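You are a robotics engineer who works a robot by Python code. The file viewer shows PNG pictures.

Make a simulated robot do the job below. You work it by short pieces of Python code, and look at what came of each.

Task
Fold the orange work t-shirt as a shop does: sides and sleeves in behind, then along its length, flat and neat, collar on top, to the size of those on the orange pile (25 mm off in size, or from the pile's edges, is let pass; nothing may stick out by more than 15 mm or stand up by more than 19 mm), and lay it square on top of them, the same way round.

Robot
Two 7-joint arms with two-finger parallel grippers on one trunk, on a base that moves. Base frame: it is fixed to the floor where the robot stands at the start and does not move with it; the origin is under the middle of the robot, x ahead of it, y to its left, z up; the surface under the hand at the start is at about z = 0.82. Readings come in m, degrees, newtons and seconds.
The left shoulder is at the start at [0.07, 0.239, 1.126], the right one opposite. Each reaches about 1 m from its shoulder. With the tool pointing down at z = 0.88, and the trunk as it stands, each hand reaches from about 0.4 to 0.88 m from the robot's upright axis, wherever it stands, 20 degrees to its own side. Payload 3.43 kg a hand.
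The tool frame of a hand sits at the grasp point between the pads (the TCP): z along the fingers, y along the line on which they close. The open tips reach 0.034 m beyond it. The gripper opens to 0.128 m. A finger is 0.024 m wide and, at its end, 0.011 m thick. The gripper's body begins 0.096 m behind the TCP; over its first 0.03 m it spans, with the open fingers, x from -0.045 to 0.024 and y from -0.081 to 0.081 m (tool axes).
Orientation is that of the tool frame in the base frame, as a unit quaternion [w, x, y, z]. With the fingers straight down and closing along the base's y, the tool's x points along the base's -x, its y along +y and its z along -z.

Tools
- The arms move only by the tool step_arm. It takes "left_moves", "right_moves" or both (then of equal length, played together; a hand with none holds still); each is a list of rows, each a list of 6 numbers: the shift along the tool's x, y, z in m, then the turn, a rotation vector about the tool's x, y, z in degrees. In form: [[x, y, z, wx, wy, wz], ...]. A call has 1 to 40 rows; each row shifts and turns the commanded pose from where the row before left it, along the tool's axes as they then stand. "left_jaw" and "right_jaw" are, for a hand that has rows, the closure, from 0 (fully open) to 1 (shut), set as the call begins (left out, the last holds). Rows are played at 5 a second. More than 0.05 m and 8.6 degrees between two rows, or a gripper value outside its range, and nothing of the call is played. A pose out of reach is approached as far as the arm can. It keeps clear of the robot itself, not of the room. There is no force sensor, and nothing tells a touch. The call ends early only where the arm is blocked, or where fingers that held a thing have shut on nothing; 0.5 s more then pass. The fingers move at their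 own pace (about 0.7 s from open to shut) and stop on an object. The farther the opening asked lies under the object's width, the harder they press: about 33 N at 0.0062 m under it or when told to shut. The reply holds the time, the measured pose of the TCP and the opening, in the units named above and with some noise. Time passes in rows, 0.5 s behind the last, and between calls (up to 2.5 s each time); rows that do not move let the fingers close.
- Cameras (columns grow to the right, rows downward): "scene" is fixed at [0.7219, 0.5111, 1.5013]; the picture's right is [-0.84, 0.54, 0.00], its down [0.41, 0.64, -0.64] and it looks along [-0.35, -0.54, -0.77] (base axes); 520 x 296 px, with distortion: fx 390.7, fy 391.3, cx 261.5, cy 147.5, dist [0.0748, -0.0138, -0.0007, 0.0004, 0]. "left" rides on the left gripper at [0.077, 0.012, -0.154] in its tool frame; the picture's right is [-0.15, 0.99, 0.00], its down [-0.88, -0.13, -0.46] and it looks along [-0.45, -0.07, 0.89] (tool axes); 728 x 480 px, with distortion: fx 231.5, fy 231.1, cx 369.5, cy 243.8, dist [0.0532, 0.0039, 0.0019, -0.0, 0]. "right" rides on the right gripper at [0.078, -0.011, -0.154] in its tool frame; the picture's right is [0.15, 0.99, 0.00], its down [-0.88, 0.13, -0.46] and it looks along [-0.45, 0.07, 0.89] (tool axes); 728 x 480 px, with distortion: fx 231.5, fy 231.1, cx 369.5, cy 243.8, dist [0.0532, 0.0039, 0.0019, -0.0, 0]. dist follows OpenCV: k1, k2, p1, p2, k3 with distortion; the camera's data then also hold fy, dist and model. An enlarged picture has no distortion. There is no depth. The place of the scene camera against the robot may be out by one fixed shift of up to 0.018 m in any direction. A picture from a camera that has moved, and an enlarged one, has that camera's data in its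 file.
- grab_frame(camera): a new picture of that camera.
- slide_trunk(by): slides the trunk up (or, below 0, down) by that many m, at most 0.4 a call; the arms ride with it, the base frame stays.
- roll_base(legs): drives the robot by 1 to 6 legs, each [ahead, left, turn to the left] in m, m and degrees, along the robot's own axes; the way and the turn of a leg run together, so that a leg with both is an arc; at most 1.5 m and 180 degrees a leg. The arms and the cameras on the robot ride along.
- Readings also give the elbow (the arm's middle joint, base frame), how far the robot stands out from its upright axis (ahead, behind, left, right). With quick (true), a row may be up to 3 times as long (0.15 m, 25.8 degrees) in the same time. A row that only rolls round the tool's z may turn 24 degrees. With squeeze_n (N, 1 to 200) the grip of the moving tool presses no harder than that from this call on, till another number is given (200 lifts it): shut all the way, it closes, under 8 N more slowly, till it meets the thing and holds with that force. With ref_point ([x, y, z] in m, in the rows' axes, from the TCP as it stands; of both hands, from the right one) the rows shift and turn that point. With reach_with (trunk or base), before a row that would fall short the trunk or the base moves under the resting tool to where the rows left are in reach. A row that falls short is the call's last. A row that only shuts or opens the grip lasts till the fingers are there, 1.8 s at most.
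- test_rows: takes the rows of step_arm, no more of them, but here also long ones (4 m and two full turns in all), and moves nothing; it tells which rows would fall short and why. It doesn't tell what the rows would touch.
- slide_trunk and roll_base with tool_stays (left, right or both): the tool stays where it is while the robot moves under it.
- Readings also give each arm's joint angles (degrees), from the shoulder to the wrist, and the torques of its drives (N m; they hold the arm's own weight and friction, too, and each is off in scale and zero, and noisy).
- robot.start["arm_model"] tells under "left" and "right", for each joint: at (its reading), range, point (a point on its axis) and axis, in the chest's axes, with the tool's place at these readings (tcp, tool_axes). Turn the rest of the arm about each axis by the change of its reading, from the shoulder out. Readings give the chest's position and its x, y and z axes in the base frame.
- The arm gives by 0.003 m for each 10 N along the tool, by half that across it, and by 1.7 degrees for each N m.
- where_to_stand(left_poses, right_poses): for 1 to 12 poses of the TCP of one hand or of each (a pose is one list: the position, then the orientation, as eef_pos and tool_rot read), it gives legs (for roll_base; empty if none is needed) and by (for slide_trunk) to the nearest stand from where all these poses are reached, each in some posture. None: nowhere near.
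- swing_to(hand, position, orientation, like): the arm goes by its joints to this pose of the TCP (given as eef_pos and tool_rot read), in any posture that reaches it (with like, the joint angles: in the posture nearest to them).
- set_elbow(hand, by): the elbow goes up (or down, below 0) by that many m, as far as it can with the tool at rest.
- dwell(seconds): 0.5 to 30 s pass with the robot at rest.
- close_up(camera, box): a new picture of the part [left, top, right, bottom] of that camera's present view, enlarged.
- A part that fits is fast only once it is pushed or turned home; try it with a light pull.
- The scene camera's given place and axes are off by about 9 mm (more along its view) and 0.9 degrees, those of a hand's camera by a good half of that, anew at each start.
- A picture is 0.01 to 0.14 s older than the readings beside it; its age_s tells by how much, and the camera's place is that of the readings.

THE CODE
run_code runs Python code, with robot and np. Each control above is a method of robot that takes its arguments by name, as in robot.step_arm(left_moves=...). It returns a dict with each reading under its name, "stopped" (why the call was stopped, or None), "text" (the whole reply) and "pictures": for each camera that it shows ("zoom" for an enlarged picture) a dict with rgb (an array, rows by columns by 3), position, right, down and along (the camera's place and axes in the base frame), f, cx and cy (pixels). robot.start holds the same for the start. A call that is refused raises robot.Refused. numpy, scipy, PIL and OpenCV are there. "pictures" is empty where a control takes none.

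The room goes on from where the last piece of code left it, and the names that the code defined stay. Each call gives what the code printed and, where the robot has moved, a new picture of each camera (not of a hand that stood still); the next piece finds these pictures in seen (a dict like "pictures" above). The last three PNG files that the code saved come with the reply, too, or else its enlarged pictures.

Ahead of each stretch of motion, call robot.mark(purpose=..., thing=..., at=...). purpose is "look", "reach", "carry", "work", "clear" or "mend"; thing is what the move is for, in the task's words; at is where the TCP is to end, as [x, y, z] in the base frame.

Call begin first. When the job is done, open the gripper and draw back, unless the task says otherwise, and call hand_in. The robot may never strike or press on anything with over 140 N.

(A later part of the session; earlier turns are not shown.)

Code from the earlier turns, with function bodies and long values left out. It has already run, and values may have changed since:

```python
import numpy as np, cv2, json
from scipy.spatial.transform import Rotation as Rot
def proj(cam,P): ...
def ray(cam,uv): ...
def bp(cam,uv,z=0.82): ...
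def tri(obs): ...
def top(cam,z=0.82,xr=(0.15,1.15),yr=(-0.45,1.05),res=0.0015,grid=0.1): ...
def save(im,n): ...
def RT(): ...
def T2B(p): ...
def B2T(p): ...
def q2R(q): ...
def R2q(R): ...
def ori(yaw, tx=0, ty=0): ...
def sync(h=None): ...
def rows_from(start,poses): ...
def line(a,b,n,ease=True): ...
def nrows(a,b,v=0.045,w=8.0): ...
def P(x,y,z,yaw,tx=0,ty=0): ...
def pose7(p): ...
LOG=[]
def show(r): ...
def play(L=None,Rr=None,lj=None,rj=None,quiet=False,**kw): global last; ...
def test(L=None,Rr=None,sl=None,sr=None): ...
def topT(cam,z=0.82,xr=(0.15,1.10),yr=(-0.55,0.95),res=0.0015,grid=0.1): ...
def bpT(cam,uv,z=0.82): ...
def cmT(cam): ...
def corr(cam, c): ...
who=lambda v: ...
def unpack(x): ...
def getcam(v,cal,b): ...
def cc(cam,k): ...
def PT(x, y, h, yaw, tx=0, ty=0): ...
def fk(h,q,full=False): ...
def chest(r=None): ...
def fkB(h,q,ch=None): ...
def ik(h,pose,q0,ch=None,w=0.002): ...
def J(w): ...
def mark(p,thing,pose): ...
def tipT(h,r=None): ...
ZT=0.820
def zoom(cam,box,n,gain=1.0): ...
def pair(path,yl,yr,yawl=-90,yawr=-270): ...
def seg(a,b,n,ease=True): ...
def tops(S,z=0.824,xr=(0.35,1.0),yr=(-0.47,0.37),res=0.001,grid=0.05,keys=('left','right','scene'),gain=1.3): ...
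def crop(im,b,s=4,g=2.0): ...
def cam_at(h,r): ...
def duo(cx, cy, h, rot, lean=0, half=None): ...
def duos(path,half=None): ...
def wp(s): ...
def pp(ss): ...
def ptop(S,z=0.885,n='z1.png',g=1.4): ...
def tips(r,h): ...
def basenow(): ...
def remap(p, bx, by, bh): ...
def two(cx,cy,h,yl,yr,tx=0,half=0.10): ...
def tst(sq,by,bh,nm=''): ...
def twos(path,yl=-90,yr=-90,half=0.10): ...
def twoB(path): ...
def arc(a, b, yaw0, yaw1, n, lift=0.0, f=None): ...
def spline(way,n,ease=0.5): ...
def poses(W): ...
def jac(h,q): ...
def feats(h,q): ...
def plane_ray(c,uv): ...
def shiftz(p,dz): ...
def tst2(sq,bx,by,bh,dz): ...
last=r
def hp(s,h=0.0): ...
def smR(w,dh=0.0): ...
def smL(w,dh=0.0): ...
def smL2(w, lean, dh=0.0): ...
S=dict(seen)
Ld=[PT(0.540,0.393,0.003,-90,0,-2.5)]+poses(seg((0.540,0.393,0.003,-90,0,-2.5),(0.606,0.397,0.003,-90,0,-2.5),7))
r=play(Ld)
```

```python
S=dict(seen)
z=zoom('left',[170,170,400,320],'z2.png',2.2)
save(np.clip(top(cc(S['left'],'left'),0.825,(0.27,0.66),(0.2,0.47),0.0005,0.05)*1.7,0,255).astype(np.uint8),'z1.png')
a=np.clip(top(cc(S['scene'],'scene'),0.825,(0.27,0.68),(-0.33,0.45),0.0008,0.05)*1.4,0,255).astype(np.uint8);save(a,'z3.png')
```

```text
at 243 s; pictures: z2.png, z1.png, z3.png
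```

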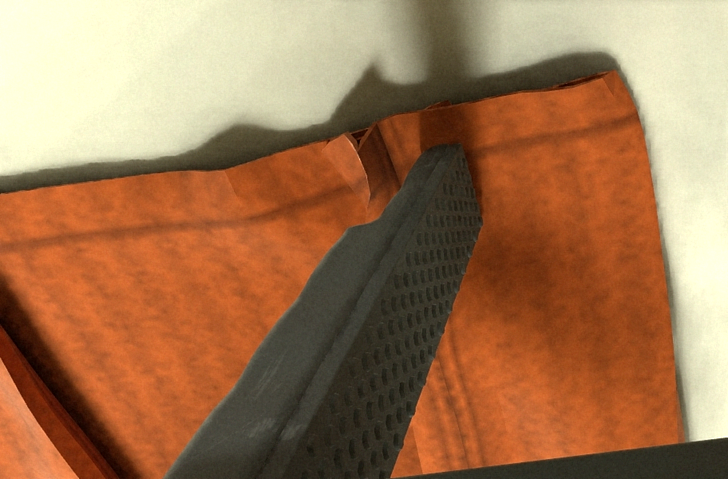

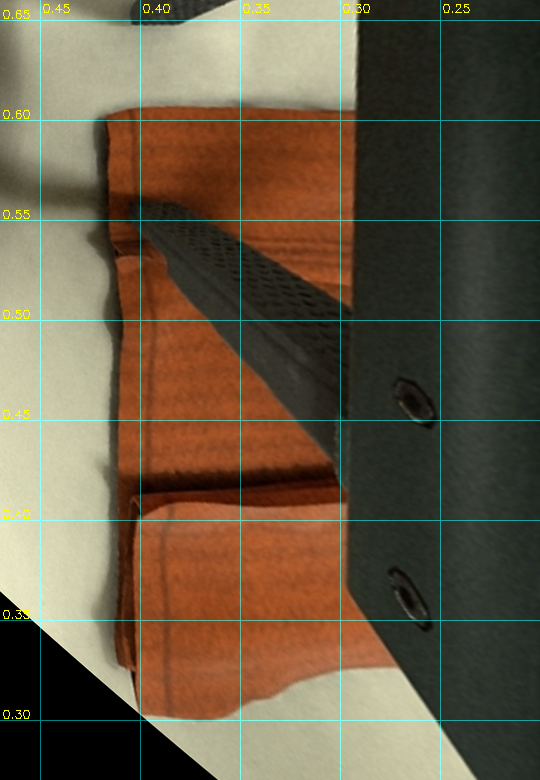

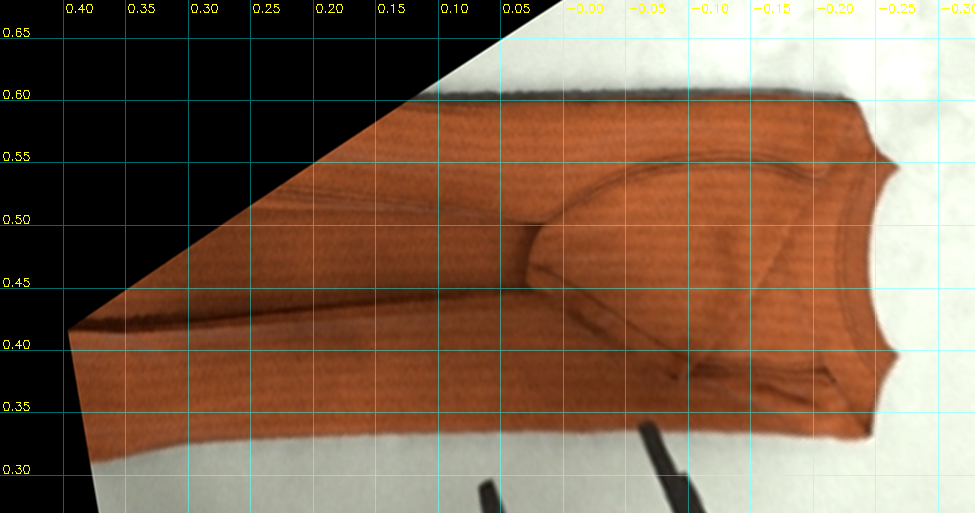

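```python
def E2(y,h,tx=0,xl=0.574,xr=0.350,yaw=-180): return (PT(xl,y,h,yaw,tx,0),PT(xr,y,h,yaw,tx,0))
pre=[(PT(0.60,0.39,0.08,-135),PT(0.39,0.15,0.1,-175))]
bx,by,bh=basenow()
for st in[(bx,by,bh,0),(0,0.30,-4,0),(-0.04,0.261,-4,0),(-0.04,0.30,-4,0),(0,0.261,8,0),(-0.04,0.30,4,0)]:
    print(st,tst2(pre+[E2(0.378,0.05),E2(0.378,0),E2(0.17,0.19,10)],*st)[:260])
print()
pre=[E2(0.17,0.19,10,xr=0.38)]
for st in[(0,-0.03,-4,0),(-0.04,-0.03,-4,0),(-0.04,-0.06,-4,0),(-0.06,-0.06,-4,0),(0,-0.1,-4,0)]:
    p0=(PT(0.60,st[1]+0.1,0.1,-135),PT(0.40,st[1]-0.15,0.12,-175))
    print(st,tst2([p0,E2(-0.11,0.19,15,xr=0.36),E2(-0.18,0.02,25,xr=0.36),E2(-0.2,0.0,0,xr=0.36),E2(-0.24,0.0,0,xr=0.36)],*st)[:260])
```

```text
(np.float64(-0.0007057311638572666), np.float64(0.2611252610214576), np.float64(-4.0), 0) every row is in reach
(0, 0.3, -4, 0) right hand would fall short: row 4 (row 4: joint 4 at its end (1 is at the shoulder); short by 0.042 m and 2.0 degrees; the last pose is in reach with the trunk moved by -0.1 m; with reach_with the robot looks for a place from which the rows are in reach)
(-0.04, 0.261, -4, 0) every row is in reach
(-0.04, 0.3, -4, 0) every row is in reach
(0, 0.261, 8, 0) right hand would fall short: row 4 (row 4: joint 4 at its end (1 is at the shoulder); short by 0.108 m and 4.0 degrees; the last pose is in reach with the trunk moved by -0.2 m; with reach_with the robot looks for a place from which the rows are in reach)
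(-0.04, 0.3, 4, 0) right hand would fall short: row 4 (row 4: joint 4 at its end (1 is at the shoulder); short by 0.024 m and 1.0 degrees; the last pose is in reach with the trunk moved by -0.05 m; with reach_with the robot looks for a place from which the rows are in reach)

(0, -0.03, -4, 0) every row is in reach
(-0.04, -0.03, -4, 0) every row is in reach
(-0.04, -0.06, -4, 0) every row is in reach
(-0.06, -0.06, -4, 0) every row is in reach
(0, -0.1, -4, 0) every row is in reach
at 243 s; pictures: scene
```

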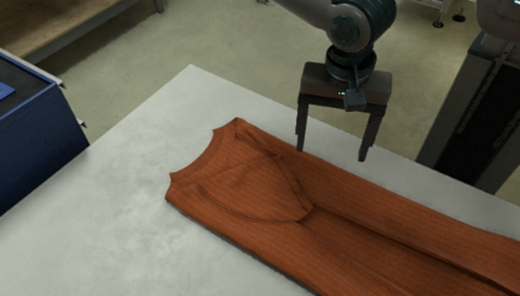

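```python
wl=[(0.606,0.397,0.003,-90,0,-2.5),(0.606,0.397,0.03,-92,0,-2),(0.595,0.39,0.06,-130,0,-1),(0.578,0.381,0.05,-172,0,0),(0.574,0.379,0.02,-180,0,0)]
W=np.array([(0.606,0.397,0.012,-90,0,-2.5),(0.606,0.397,0.03,-90,0,-2)]+[tuple(v) for v in seg((0.606,0.397,0.03,-90,0,-2),(0.574,0.379,0.025,-180,0,0),14,False)])
W[2:,2]+=0.03*np.sin(np.linspace(0,np.pi,15))[1:]
LE=poses(W)
RE=poses(spline([(0.41,0.03,0.13,-160,0,0),(0.39,0.19,0.11,-172,0,0),(0.355,0.34,0.06,-180,0,0),(0.348,0.371,0.025,-180,0,0)],16))
test(LE,RE)
mark('reach','orange work t-shirt',PT(0.574,0.379,0,-180))
r=play(LE[:2],RE[:2],quiet=True)
r=play(LE[2:],RE[2:],lj=J(0.052),rj=J(0.052))
```

```text
every row is in reach
left T [0.5732 0.3792 0.879 ] err [-0.0008  0.0002  0.    ] ang 0.46 w 0.0519 q [90.0, 31.3, -115.5, 105.0, 82.9, -65.0, -101.0] tau [21.47, -0.09, 9.39, -1.42, 0.26, 0.07, 0.1] elb [0.16, 0.81, 1.261]
right T [0.3444 0.3679 0.8785] err [-0.0036 -0.0031 -0.0005] ang 0.69 w 0.0515 q [76.4, -4.3, -105.2, 114.2, -108.0, 83.4, 117.4] tau [20.69, -2.42, 6.97, 1.84, 0.1, 0.06, 0.41] elb [0.402, 0.247, 1.167]
t 248.8 stopped None chest [-0.1055, 0.2465, 1.275] base [-0.1081, 0.2377, 20.3]
at 249 s; pictures: scene, right, left
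```

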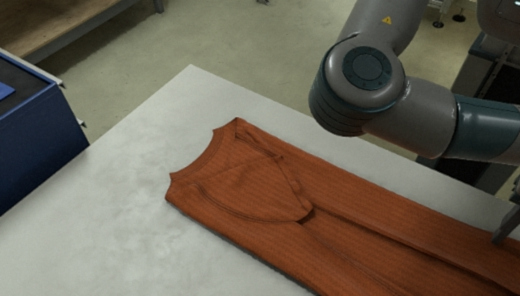

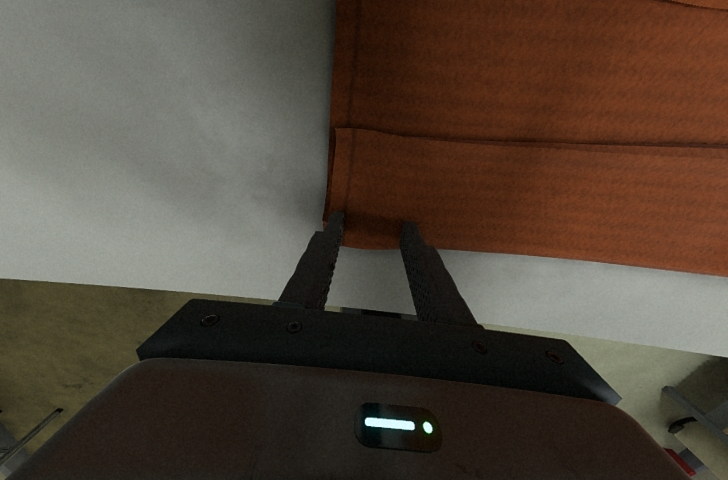

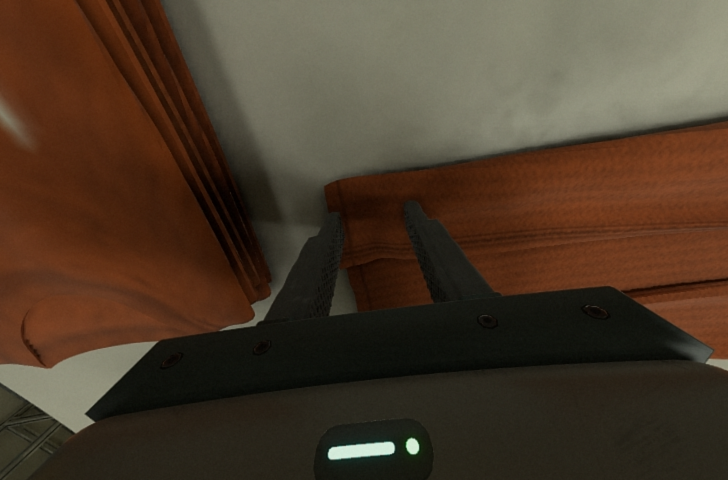

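```python
S=dict(seen);cl=cc(S['left'],'left');cr=cc(S['right'],'right')
a=np.clip(top(cl,0.826,(0.47,0.64),(0.28,0.45),0.0003,0.02)*2.0,0,255).astype(np.uint8);b=np.clip(top(cr,0.827,(0.28,0.45),(0.28,0.45),0.0003,0.02)*1.9,0,255).astype(np.uint8)
n=min(len(a),len(b));save(np.hstack([a[:n],b[:n]]),'z1.png')
print(tips(last,'left'),tips(last,'right'))
```

```text
[0.57317666 0.37893635 0.84500109] [0.34419165 0.36756398 0.84450197]
at 249 s; pictures: z1.png
```

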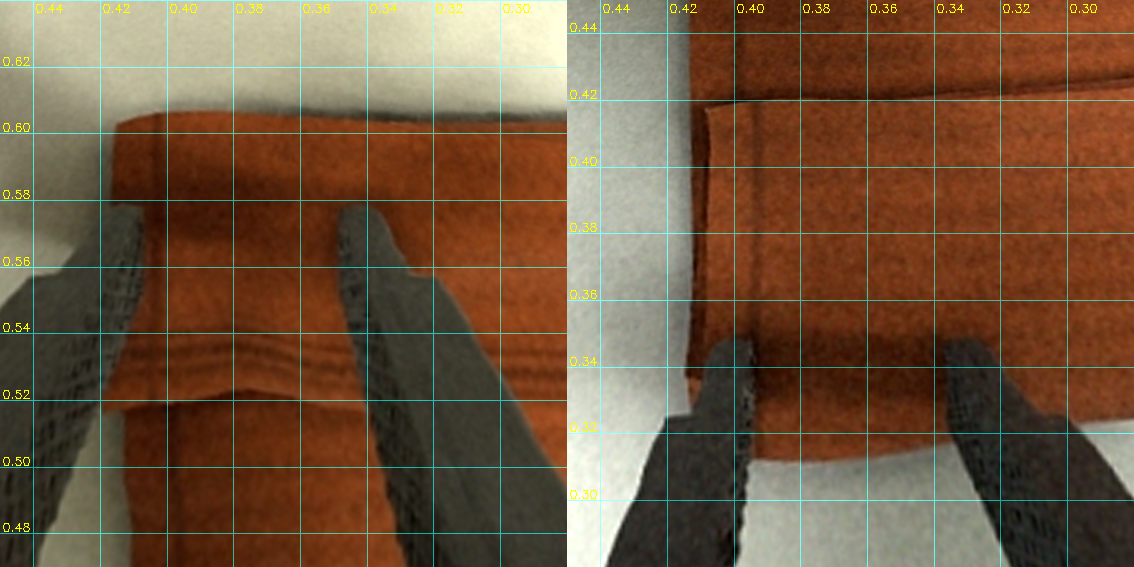

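```python
def hp(s,h=0.001): return [PT(0.575,0.379-s,h,-180)],[PT(0.351,0.376-s,h,-180)]
a,b=hp(0,0.008);c_,d_=hp(0)
r=play(a+c_,b+d_,quiet=True);print(tips(r,'left'),tips(r,'right'))
for w in(0.042,0.032,0.022):
    a,b=hp((0.052-w)/2);r=play(a,b,lj=J(w),rj=J(w),quiet=True)
a,b=hp(0.021);r=play(a+a,b+b,lj=1,rj=1)
```

```text
[0.57382688 0.37791155 0.8254017 ] [0.34683253 0.37304362 0.82470116]
left T [0.574  0.3579 0.8591] err [-0.001  -0.0001  0.0041] ang 0.9 w 0.0066 q [88.1, 28.0, -115.9, 102.0, 82.4, -63.6, -100.5] tau [17.97, -0.91, 6.49, -1.18, 0.02, 0.44, 0.17] elb [0.177, 0.793, 1.248]
right T [0.3471 0.353  0.8588] err [-0.0039 -0.002   0.0038] ang 0.25 w 0.0066 q [74.8, -1.9, -106.9, 114.8, -110.9, 82.0, 116.4] tau [18.81, -0.78, 2.64, 1.35, 0.38, 0.63, 0.45] elb [0.407, 0.229, 1.154]
t 253.5 stopped None chest [-0.107, 0.2458, 1.2747] base [-0.1081, 0.2377, 20.3]
at 253 s; pictures: scene, right, left
```

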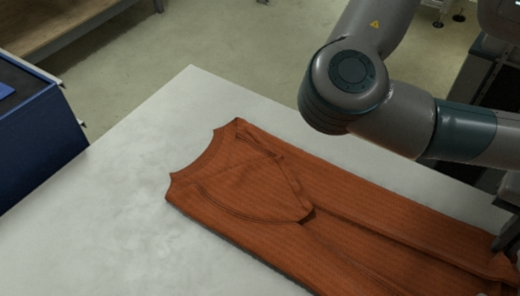

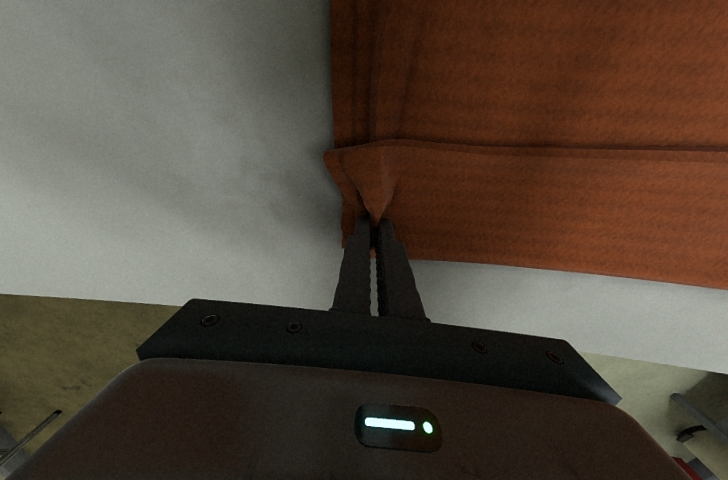

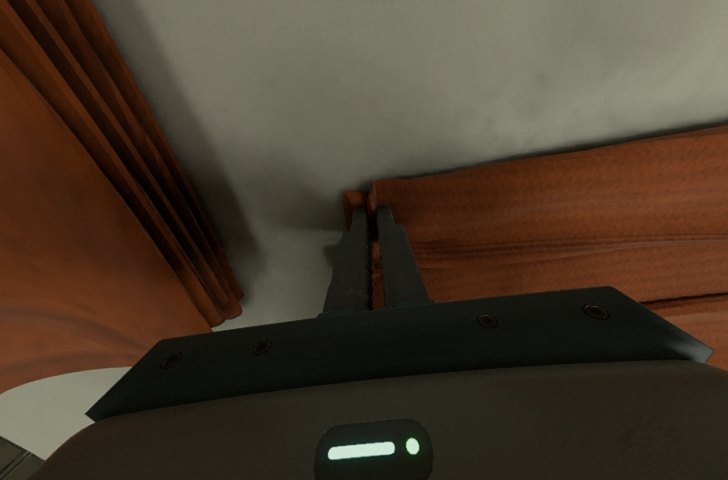

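```python
z=zoom('left',[310,160,450,280],'z1.png',2.4);z=zoom('right',[300,150,450,280],'z2.png',2.2)
S=dict(seen)
a=np.clip(top(cc(S['scene'],'scene'),0.823,(0.27,0.68),(-0.33,0.1),0.0006,0.05)*1.4,0,255).astype(np.uint8);save(a,'z3.png')
print(tips(last,'left'),tips(last,'right'))
```

```text
[0.57386389 0.35743438 0.8251034 ] [0.34707836 0.35310858 0.82480014]
at 253 s; pictures: z1.png, z2.png, z3.png
```

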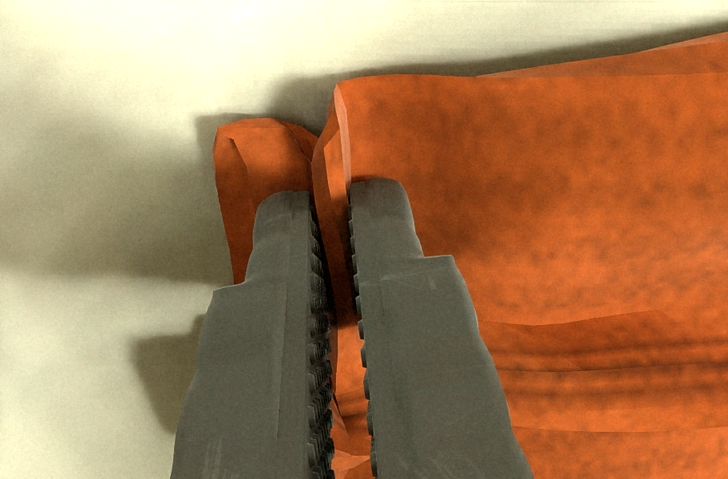

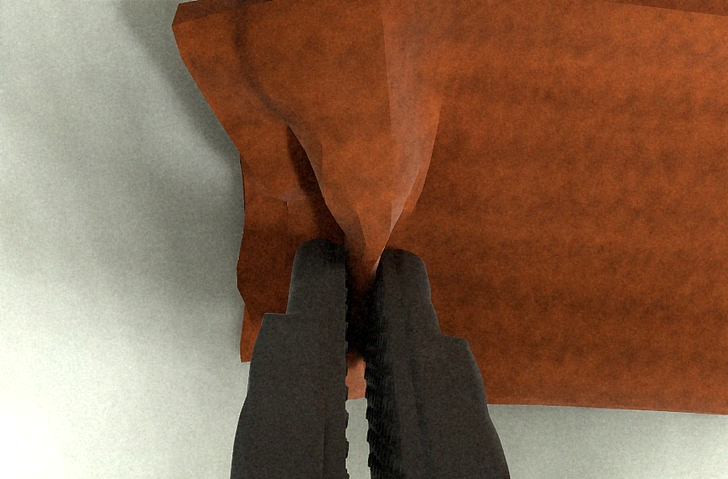

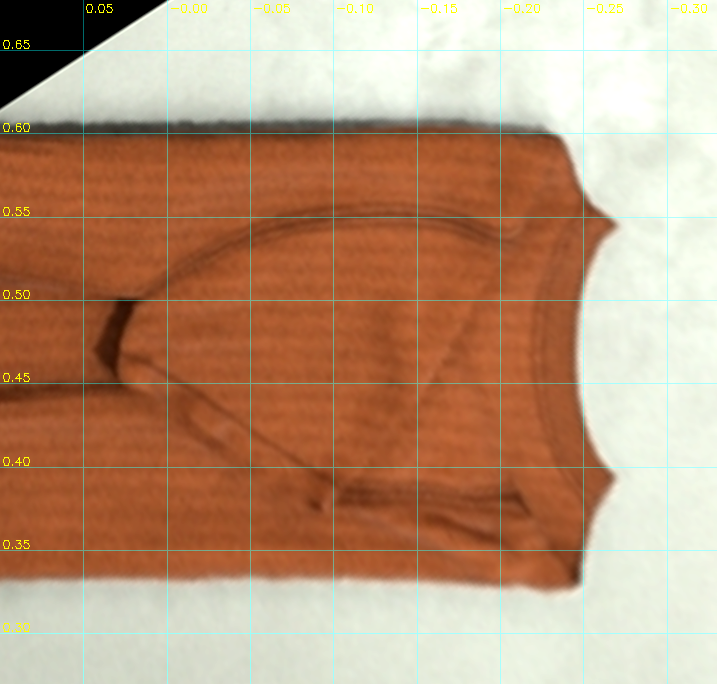

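```python
wl=[(0.575,0.358,0.001,-180,0,0),(0.575,0.325,0.06,-180,3,0),(0.574,0.215,0.17,-180,8,0)]
wr=[(0.351,0.355,0.001,-180,0,0),(0.353,0.322,0.06,-180,3,0),(0.356,0.212,0.17,-180,8,0)]
L1=poses(spline(wl,10));R1=poses(spline(wr,10));test(L1,R1)
mark('work','orange work t-shirt',PT(0.574,-0.163,0.02,-180,20,0))
r=play(L1,R1)
assert not r['stopped'] and min(r['left_width'],r['right_width'])>0.004
bx,by,bh=basenow()
dv=Rot.from_euler('z',-bh,degrees=True).apply([0-bx,0.0-by,0])
r=robot.roll_base(legs=[[float(dv[0]),float(dv[1]),0]]);last=r;LOG.append(r);sync();show(r);print(basenow(),tips(r,'left'),tips(r,'right'))
```

```text
every row is in reach
left T [0.5724 0.2103 1.0248] err [-0.0016 -0.      0.0011] ang 0.44 w 0.0062 q [100.6, 8.0, -106.8, 92.7, 99.4, -82.1, -94.6] tau [23.52, 2.13, 9.4, -2.35, 0.12, -0.12, 0.18] elb [0.258, 0.667, 1.346]
right T [0.3537 0.2043 1.0244] err [-0.0023 -0.0029  0.0007] ang 0.38 w 0.0066 q [89.7, 24.4, -93.0, 140.5, -95.6, 81.0, 112.4] tau [21.85, -0.19, 5.98, -0.32, 0.02, -0.15, 0.42] elb [0.469, 0.047, 1.272]
t 256.8 stopped None chest [-0.1044, 0.2446, 1.2756] base [-0.1081, 0.2377, 20.3]
left T [ 0.5734 -0.0589  1.0245] err [0. 0. 0.] ang 0.0 w 0.0062 q [100.6, 8.1, -106.8, 92.7, 99.4, -82.1, -94.6] tau [23.65, 1.74, 9.79, -2.57, 0.17, -0.15, 0.19] elb [0.368, 0.423, 1.346]
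right T [ 0.3545 -0.0647  1.0236] err [0. 0. 0.] ang 0.0 w 0.0066 q [89.6, 24.3, -93.1, 140.4, -95.7, 81.0, 112.5] tau [20.81, 0.26, 5.97, 0.23, -0.06, -0.24, 0.41] elb [0.581, -0.197, 1.272]
t 259.2 stopped None chest [0.0076, -0.0017, 1.2755] base [-0.0008, -0.0025, 20.6]
(np.float64(-0.0017579085178211285), np.float64(-0.0019492967047045262), np.float64(-3.6999999999999993)) [ 0.57331268 -0.05434319  0.99080239] [ 0.35436431 -0.06003476  0.98992256]
at 259 s; pictures: scene, right, left
```

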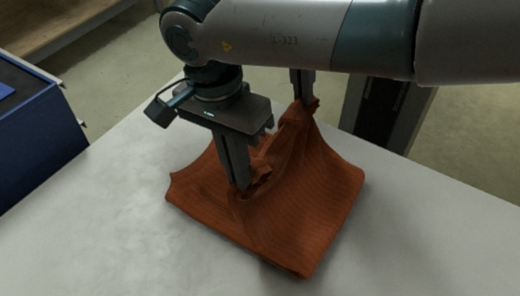

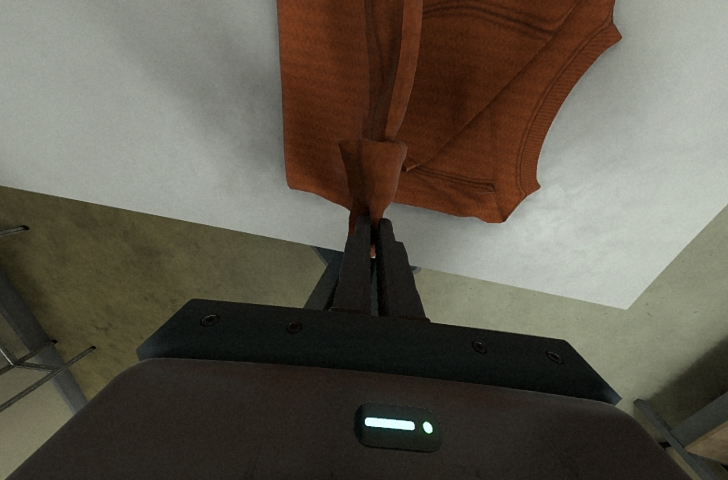

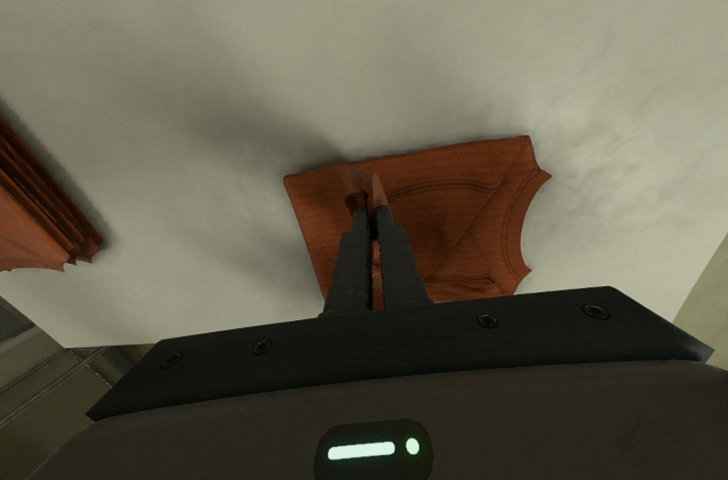

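```python
S=dict(seen);cl=cc(S['left'],'left');cr=cc(S['right'],'right')
print('L far sh, tips, fold',np.round(bp(cl,[(528,135),(552,176),(532,270),(284,178)],0.824),3))
print('R near sh, tips, fold',np.round(bp(cr,[(503,222),(540,187),(622,37),(288,187)],0.824),3))
a=np.clip(top(cl,0.824,(0.27,0.68),(-0.32,0.2),0.0008,0.05)*1.6,0,255).astype(np.uint8);b=np.clip(top(cr,0.824,(0.27,0.68),(-0.32,0.2),0.0008,0.05)*1.6,0,255).astype(np.uint8)
save(np.hstack([a,b]),'z1.png')
```

```text
L far sh, tips, fold [[ 0.598 -0.235  0.824]
 [ 0.542 -0.271  0.824]
 [ 0.392 -0.271  0.824]
 [ 0.589  0.101  0.824]]
R near sh, tips, fold [[ 0.333 -0.243  0.824]
 [ 0.39  -0.268  0.824]
 [ 0.542 -0.269  0.824]
 [ 0.325  0.096  0.824]]
at 259 s; pictures: z1.png
```

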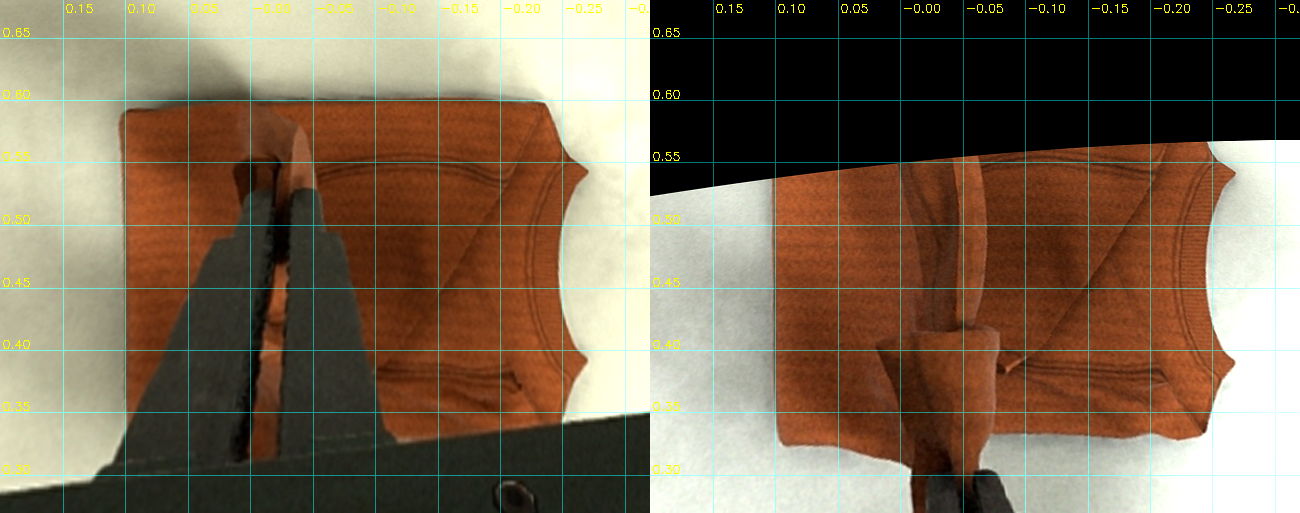

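```python
tl=tips(last,'left');tr=tips(last,'right')
wl=[(tl[0],tl[1],tl[2]-ZT,-179.7,8,0),(0.573,-0.115,0.09,-180,15,0),(0.573,-0.160,0.018,-180,22,0)]
wr=[(tr[0],tr[1],tr[2]-ZT,-179.7,8,0),(0.356,-0.119,0.09,-180,15,0),(0.357,-0.163,0.018,-180,22,0)]
L1=poses(spline(wl,9));R1=poses(spline(wr,9));test(L1,R1)
r=play(L1,R1);print(tips(r,'left'),tips(r,'right'))
```

```text
every row is in reach
left T [ 0.5731 -0.1707  0.8703] err [0.0001 0.0021 0.0008] ang 0.32 w 0.0062 q [83.9, -19.5, -116.9, 53.7, 95.2, -88.2, -102.5] tau [21.03, -3.28, 6.65, -2.77, 0.01, 0.0, 0.21] elb [0.408, 0.225, 1.22]
right T [ 0.3572 -0.1748  0.8702] err [0.0002 0.0009 0.0007] ang 0.18 w 0.0066 q [68.7, 53.1, -102.9, 137.1, -118.9, 58.2, 83.5] tau [14.96, 5.67, 4.08, 3.04, 0.08, -0.18, 0.34] elb [0.509, -0.412, 1.167]
t 261.8 stopped None chest [0.0067, -0.0023, 1.2759] base [-0.0008, -0.0024, 20.6]
[ 0.57302311 -0.15782481  0.83882321] [ 0.35721865 -0.16202056  0.8386879 ]
at 262 s; pictures: scene, right, left
```

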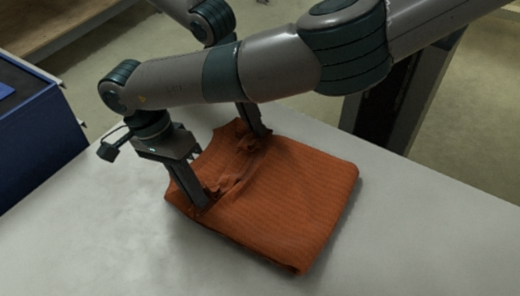

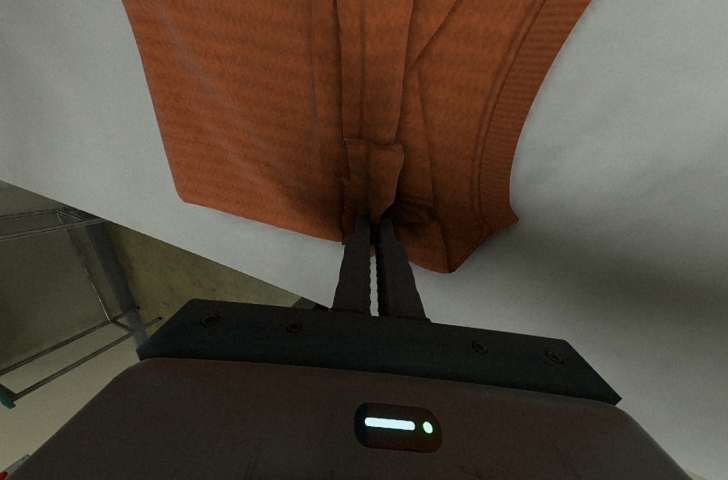

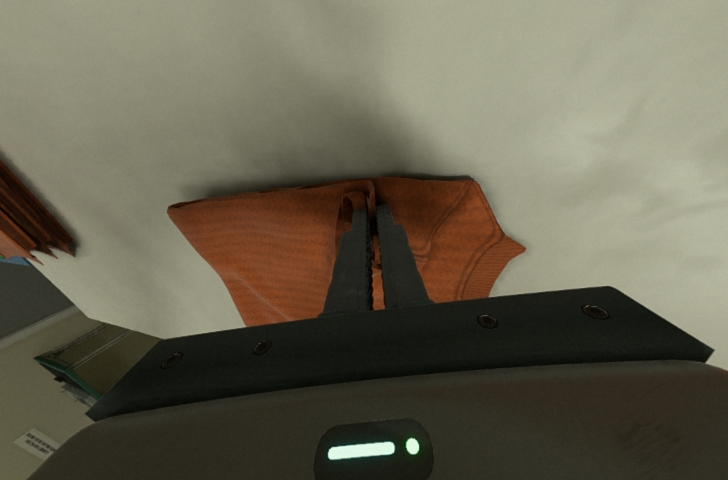

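```python
S=dict(seen)
def pk(S,z=0.828,g=1.6,keys=('left','right'),n='z1.png'):
    save(np.hstack([np.clip(top(cc(S[k],k),z,(0.27,0.68),(-0.32,0.16),0.0007,0.05)*g,0,255).astype(np.uint8) for k in keys]),n)
pk(S)
z=zoom('scene',[140,90,400,296],'z2.png',1.6)
z=zoom('right',[250,0,520,280],'z3.png',2.0)
```

```text
at 262 s; pictures: z1.png, z2.png, z3.png
```

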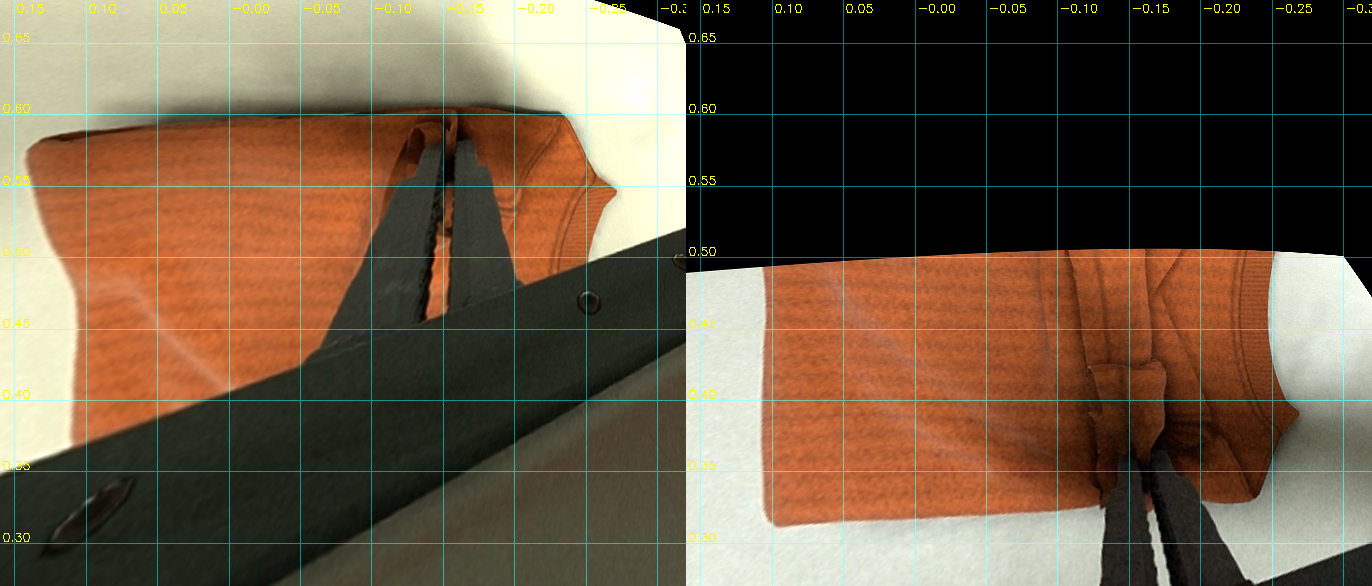

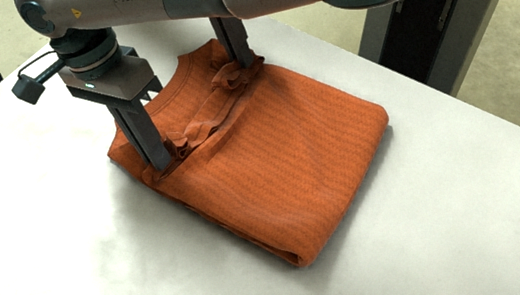

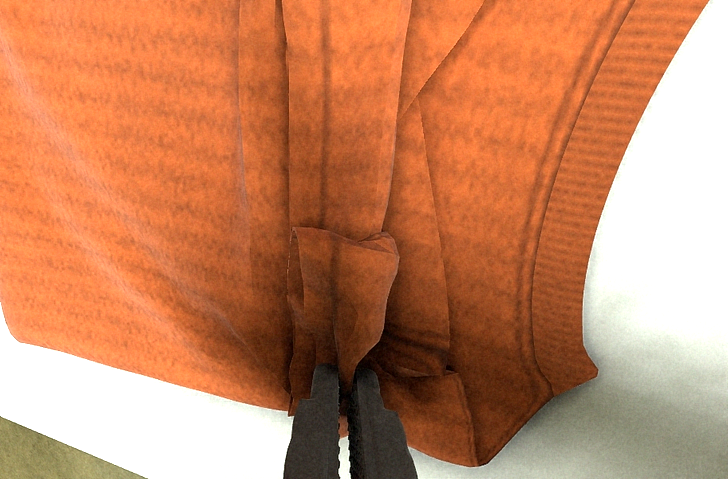

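```python
zs=zoom('scene',[250,200,370,290],'z1.png',1.7)
zl=zoom('left',[150,170,270,260],'z2.png',2.4)
zs2=zoom('scene',[290,130,390,210],'z3.png',1.7)
```

```text
at 262 s; pictures: z1.png, z2.png, z3.png
```

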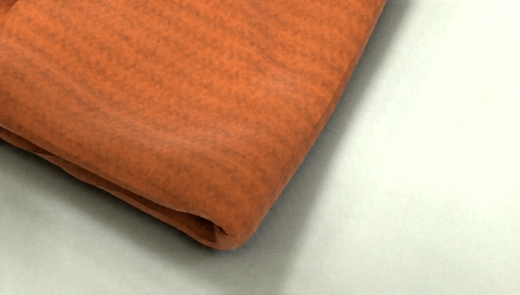

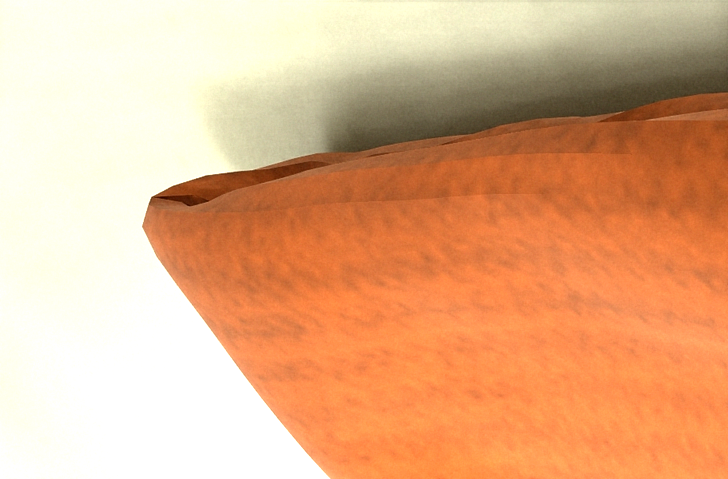

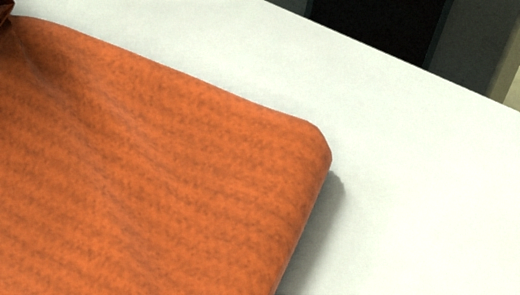

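```python
cs=cc(zs,'scene');cl=cc(zl,'left')
for a,b in[((228,234),(157,197)),((216,222),(190,205)),((170,203),(240,187)),((218,248),(175,186))]:
    p,e=tri([(cs,[a]),(cl,[b])]);print(np.round(p,4),np.round(e,4))
# silhouettes of the fold in the (Y',z) plane
def sil(c,uvs):
    for uv in uvs:
        r_=ray(c,[uv])[0];o=c['position'];p=bp(c,[uv],0.835)[0];print('  X',round(p[0],3),'Y at z=.835',round(p[1],4),'dY/dz',round(r_[1]/r_[2],3))
print('left');sil(cc(S['left'],'left'),[(167,208),(185,238),(215,268),(230,295),(245,325)])
print('right');sil(cc(S['right'],'right'),[(124,0),(150,85),(176,185)])
print('scene');sil(cs,[(245,240),(300,155),(385,0)]);sil(cc(zs2,'scene'),[(332,158),(275,290)])
```

```text
[0.593  0.0767 0.8524] [0.0013 0.0013]
[0.5906 0.0682 0.8517] [0.0011 0.0011]
[0.5955 0.0432 0.8542] [0.0014 0.0014]
[0.597  0.0753 0.8477] [0.0045 0.0045]
left
  X 0.583 Y at z=.835 0.1203 dY/dz -2.084
  X 0.541 Y at z=.835 0.1209 dY/dz -2.087
  X 0.494 Y at z=.835 0.0939 dY/dz -1.929
  X 0.445 Y at z=.835 0.0936 dY/dz -1.927
  X 0.382 Y at z=.835 0.0965 dY/dz -1.944
right
  X 0.492 Y at z=.835 0.0915 dY/dz -1.67
  X 0.434 Y at z=.835 0.0904 dY/dz -1.664
  X 0.335 Y at z=.835 0.0913 dY/dz -1.669
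scene
  X 0.585 Y at z=.835 0.0835 dY/dz 0.128
  X 0.526 Y at z=.835 0.0856 dY/dz 0.125
  X 0.408 Y at z=.835 0.0822 dY/dz 0.13
  X 0.333 Y at z=.835 0.0745 dY/dz 0.141
  X 0.431 Y at z=.835 0.0846 dY/dz 0.126
at 262 s; pictures: none, as the robot has not moved
```

```python
def EE(y,h,tx,dy=-0.003): return PT(0.573,y,h,-180,tx,0),PT(0.357,y+dy,h,-180,tx,0)
sq=[EE(-0.162,0.020,20),EE(-0.168,0.028,16),EE(-0.170,0.045,10),EE(-0.155,0.062,4),EE(-0.125,0.062,-2),EE(-0.105,0.05,-4)]
L1=[a for a,b in sq];R1=[b for a,b in sq];test(L1,R1)
mark('clear','orange work t-shirt',L1[-1])
r=play(L1,R1,lj=J(0.026),rj=J(0.026))
```

```text
every row is in reach
left T [ 0.574  -0.1015  0.9044] err [0.001  0.0011 0.0005] ang 0.15 w 0.0265 q [88.4, 7.6, -108.7, 89.6, 88.3, -67.2, -93.7] tau [23.42, -0.59, 9.24, -1.57, 0.27, 0.04, 0.18] elb [0.374, 0.422, 1.253]
right T [ 0.3582 -0.1044  0.9043] err [0.0012 0.0012 0.0004] ang 0.15 w 0.0257 q [78.2, 23.3, -104.2, 135.1, -110.1, 88.5, 110.4] tau [21.52, 1.14, 5.8, 2.11, 0.17, 0.01, 0.36] elb [0.571, -0.193, 1.184]
t 264.5 stopped None chest [0.0071, -0.0004, 1.275] base [-0.0008, -0.0024, 20.6]
at 265 s; pictures: scene, right, left
```

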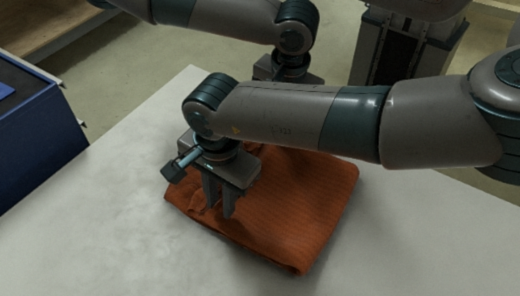

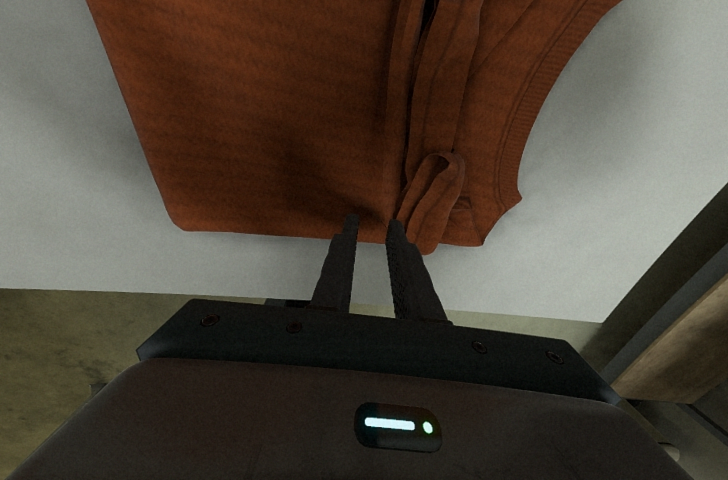

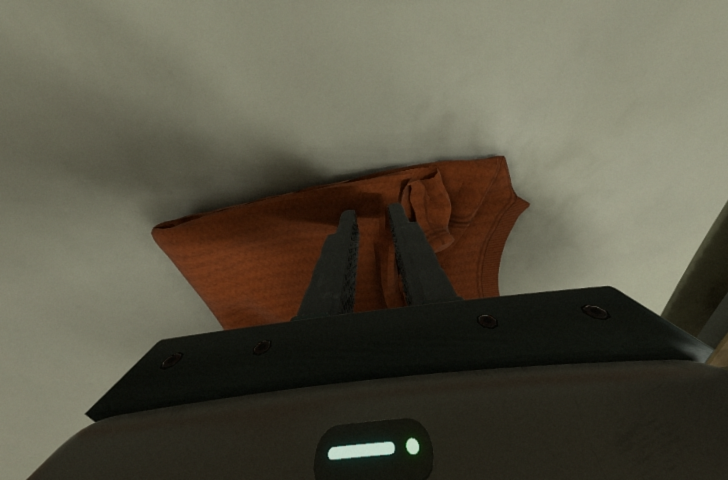

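```python
S=dict(seen);pk(S,0.835)
z=zoom('scene',[150,100,330,250],'z2.png',1.7)
z=zoom('right',[330,0,600,280],'z3.png',2.0)
```

```text
at 265 s; pictures: z1.png, z2.png, z3.png
```

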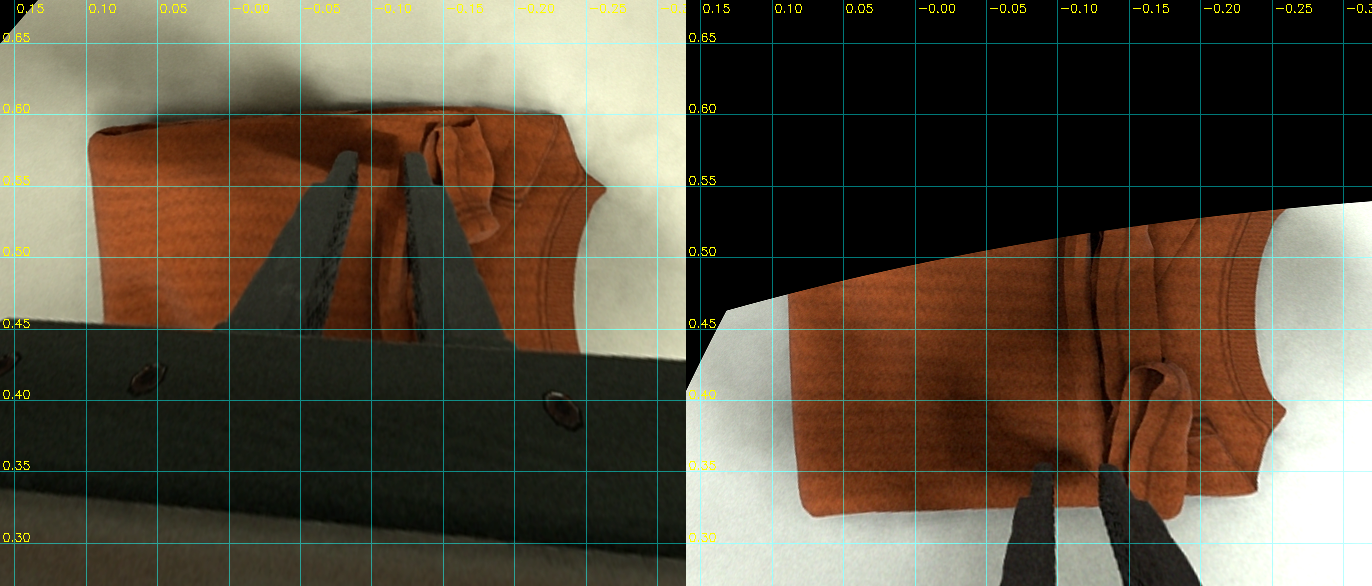

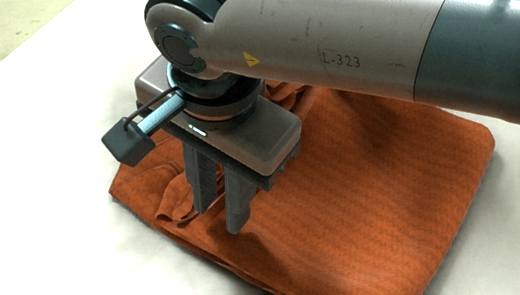

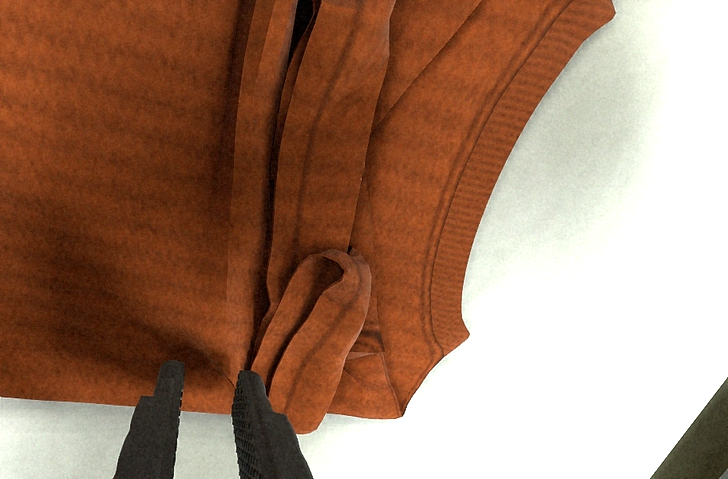

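```python
def sw(w,lean,dh=0.0):
    y=-0.083-w/2;h=0.005+dh+(w/2+0.006)*np.sin(np.radians(lean))
    return [PT(0.568,y,h,-180,-lean,0)],[PT(0.362,y,h,-180,-lean,0)]
a,b=sw(0.026,5,0.018);c_,d_=sw(0.026,5,0.005);e,f=sw(0.026,5)
mark('work','orange work t-shirt',sw(0.122,3)[0][0])
test(a+c_+e+sw(0.122,3)[0],b+d_+f+sw(0.122,3)[1])
r=play(a+c_+e,b+d_+f,quiet=True);print(np.round(tips(r,'left'),4),np.round(tips(r,'right'),4))
for w,ln_ in((0.044,5),(0.063,4.5),(0.082,4),(0.102,3.5),(0.122,3)):
    a,b=sw(w,ln_);r=play(a,b,lj=J(w),rj=J(w),quiet=True);print(np.round(tips(r,'left'),4),np.round(tips(r,'right'),4))
```

```text
every row is in reach
[ 0.5699 -0.0947  0.8306] [ 0.363  -0.094   0.8299]
[ 0.5695 -0.1015  0.831 ] [ 0.3628 -0.101   0.8305]
[ 0.5691 -0.1137  0.8315] [ 0.3634 -0.1114  0.8308]
[ 0.5693 -0.1207  0.8315] [ 0.3624 -0.1202  0.8311]
[ 0.5692 -0.1313  0.8313] [ 0.3627 -0.131   0.8311]
[ 0.5692 -0.1415  0.8311] [ 0.3628 -0.1406  0.8308]
at 271 s; pictures: scene, right, left
```

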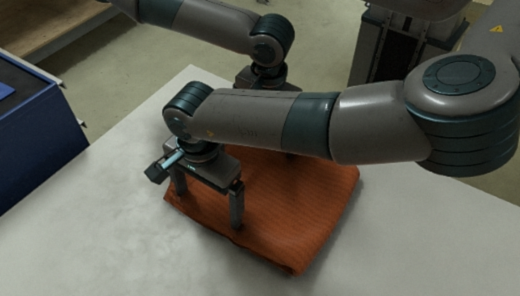

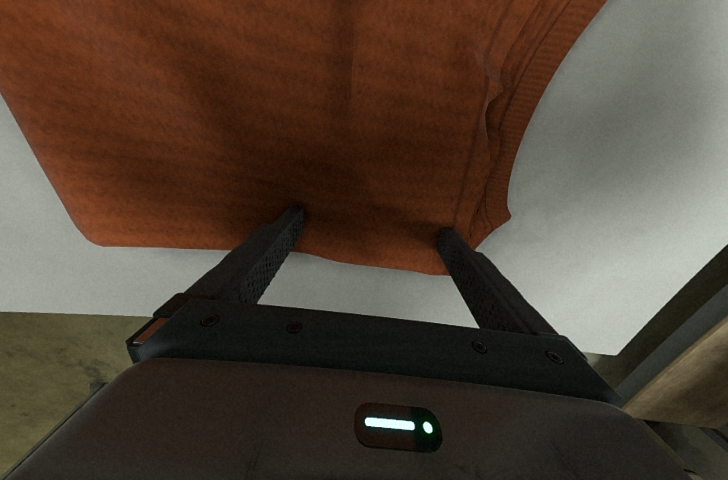

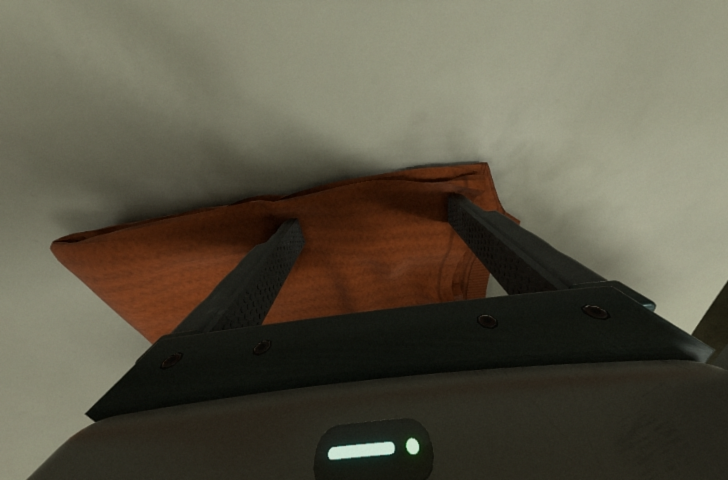

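```python
S=dict(seen);pk(S,0.831)
z=zoom('scene',[150,100,330,250],'z2.png',1.7)
z=zoom('right',[300,0,600,290],'z3.png',2.0)
```

```text
at 271 s; pictures: z1.png, z2.png, z3.png
```

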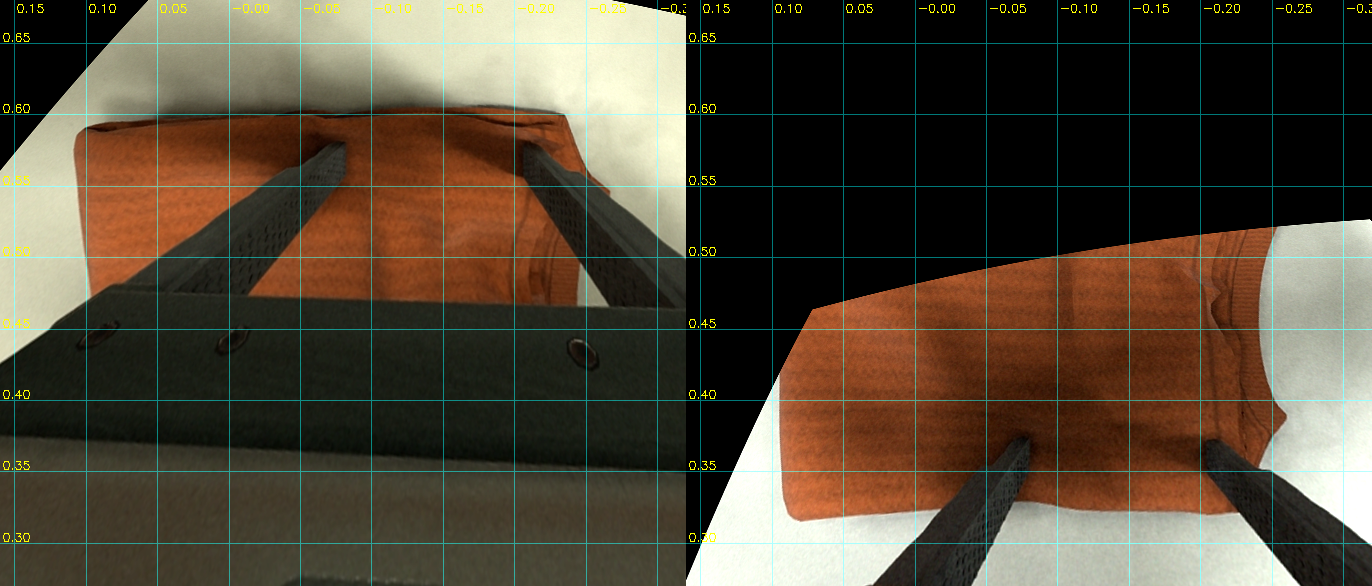

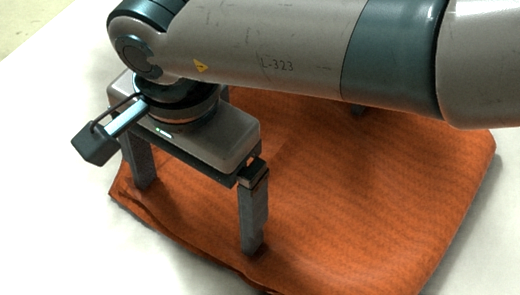

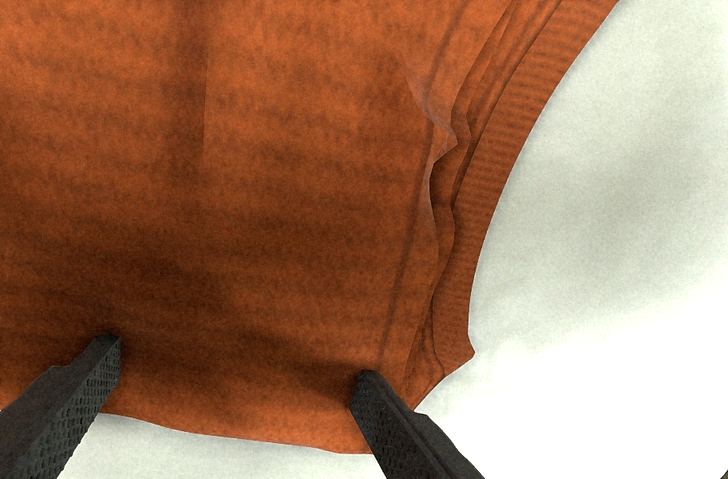

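```python
def FF(y,h,tx=1.5): return PT(0.568,y+0.002,h,-180,tx,0),PT(0.361,y-0.002,h,-180,tx,0)
mark('reach','orange work t-shirt',FF(-0.187,0.005)[0])
a,b=sw(0.122,3,0.008);c_,d_=sw(0.122,3,0.02)
r=play(a+c_,b+d_,quiet=True)
sq=[FF(-0.160,0.034,-1.5),FF(-0.178,0.033,0),FF(-0.187,0.028,1.5),FF(-0.187,0.024,1.5)]
r=play([a for a,b in sq],[b for a,b in sq],lj=J(0.064),rj=J(0.064));print(np.round(tips(r,'left'),4),np.round(tips(r,'right'),4))
```

```text
left T [ 0.569  -0.1849  0.8781] err [0.001  0.001  0.0001] ang 0.18 w 0.0644 q [84.6, -6.9, -108.9, 72.7, 89.7, -72.4, -95.7] tau [22.51, -2.15, 8.81, -1.91, 0.2, 0.06, 0.21] elb [0.403, 0.318, 1.226]
right T [ 0.362  -0.1894  0.8785] err [0.001  0.0005 0.0005] ang 0.21 w 0.0636 q [76.4, 41.1, -107.6, 138.0, -117.4, 79.3, 97.1] tau [18.29, 2.71, 4.84, 3.38, -0.05, -0.1, 0.41] elb [0.553, -0.326, 1.186]
t 273.3 stopped None chest [0.0072, -0.0017, 1.2761] base [-0.0008, -0.0024, 20.6]
[ 0.5691 -0.184   0.8441] [ 0.3621 -0.1885  0.8445]
at 273 s; pictures: scene, right, left
```

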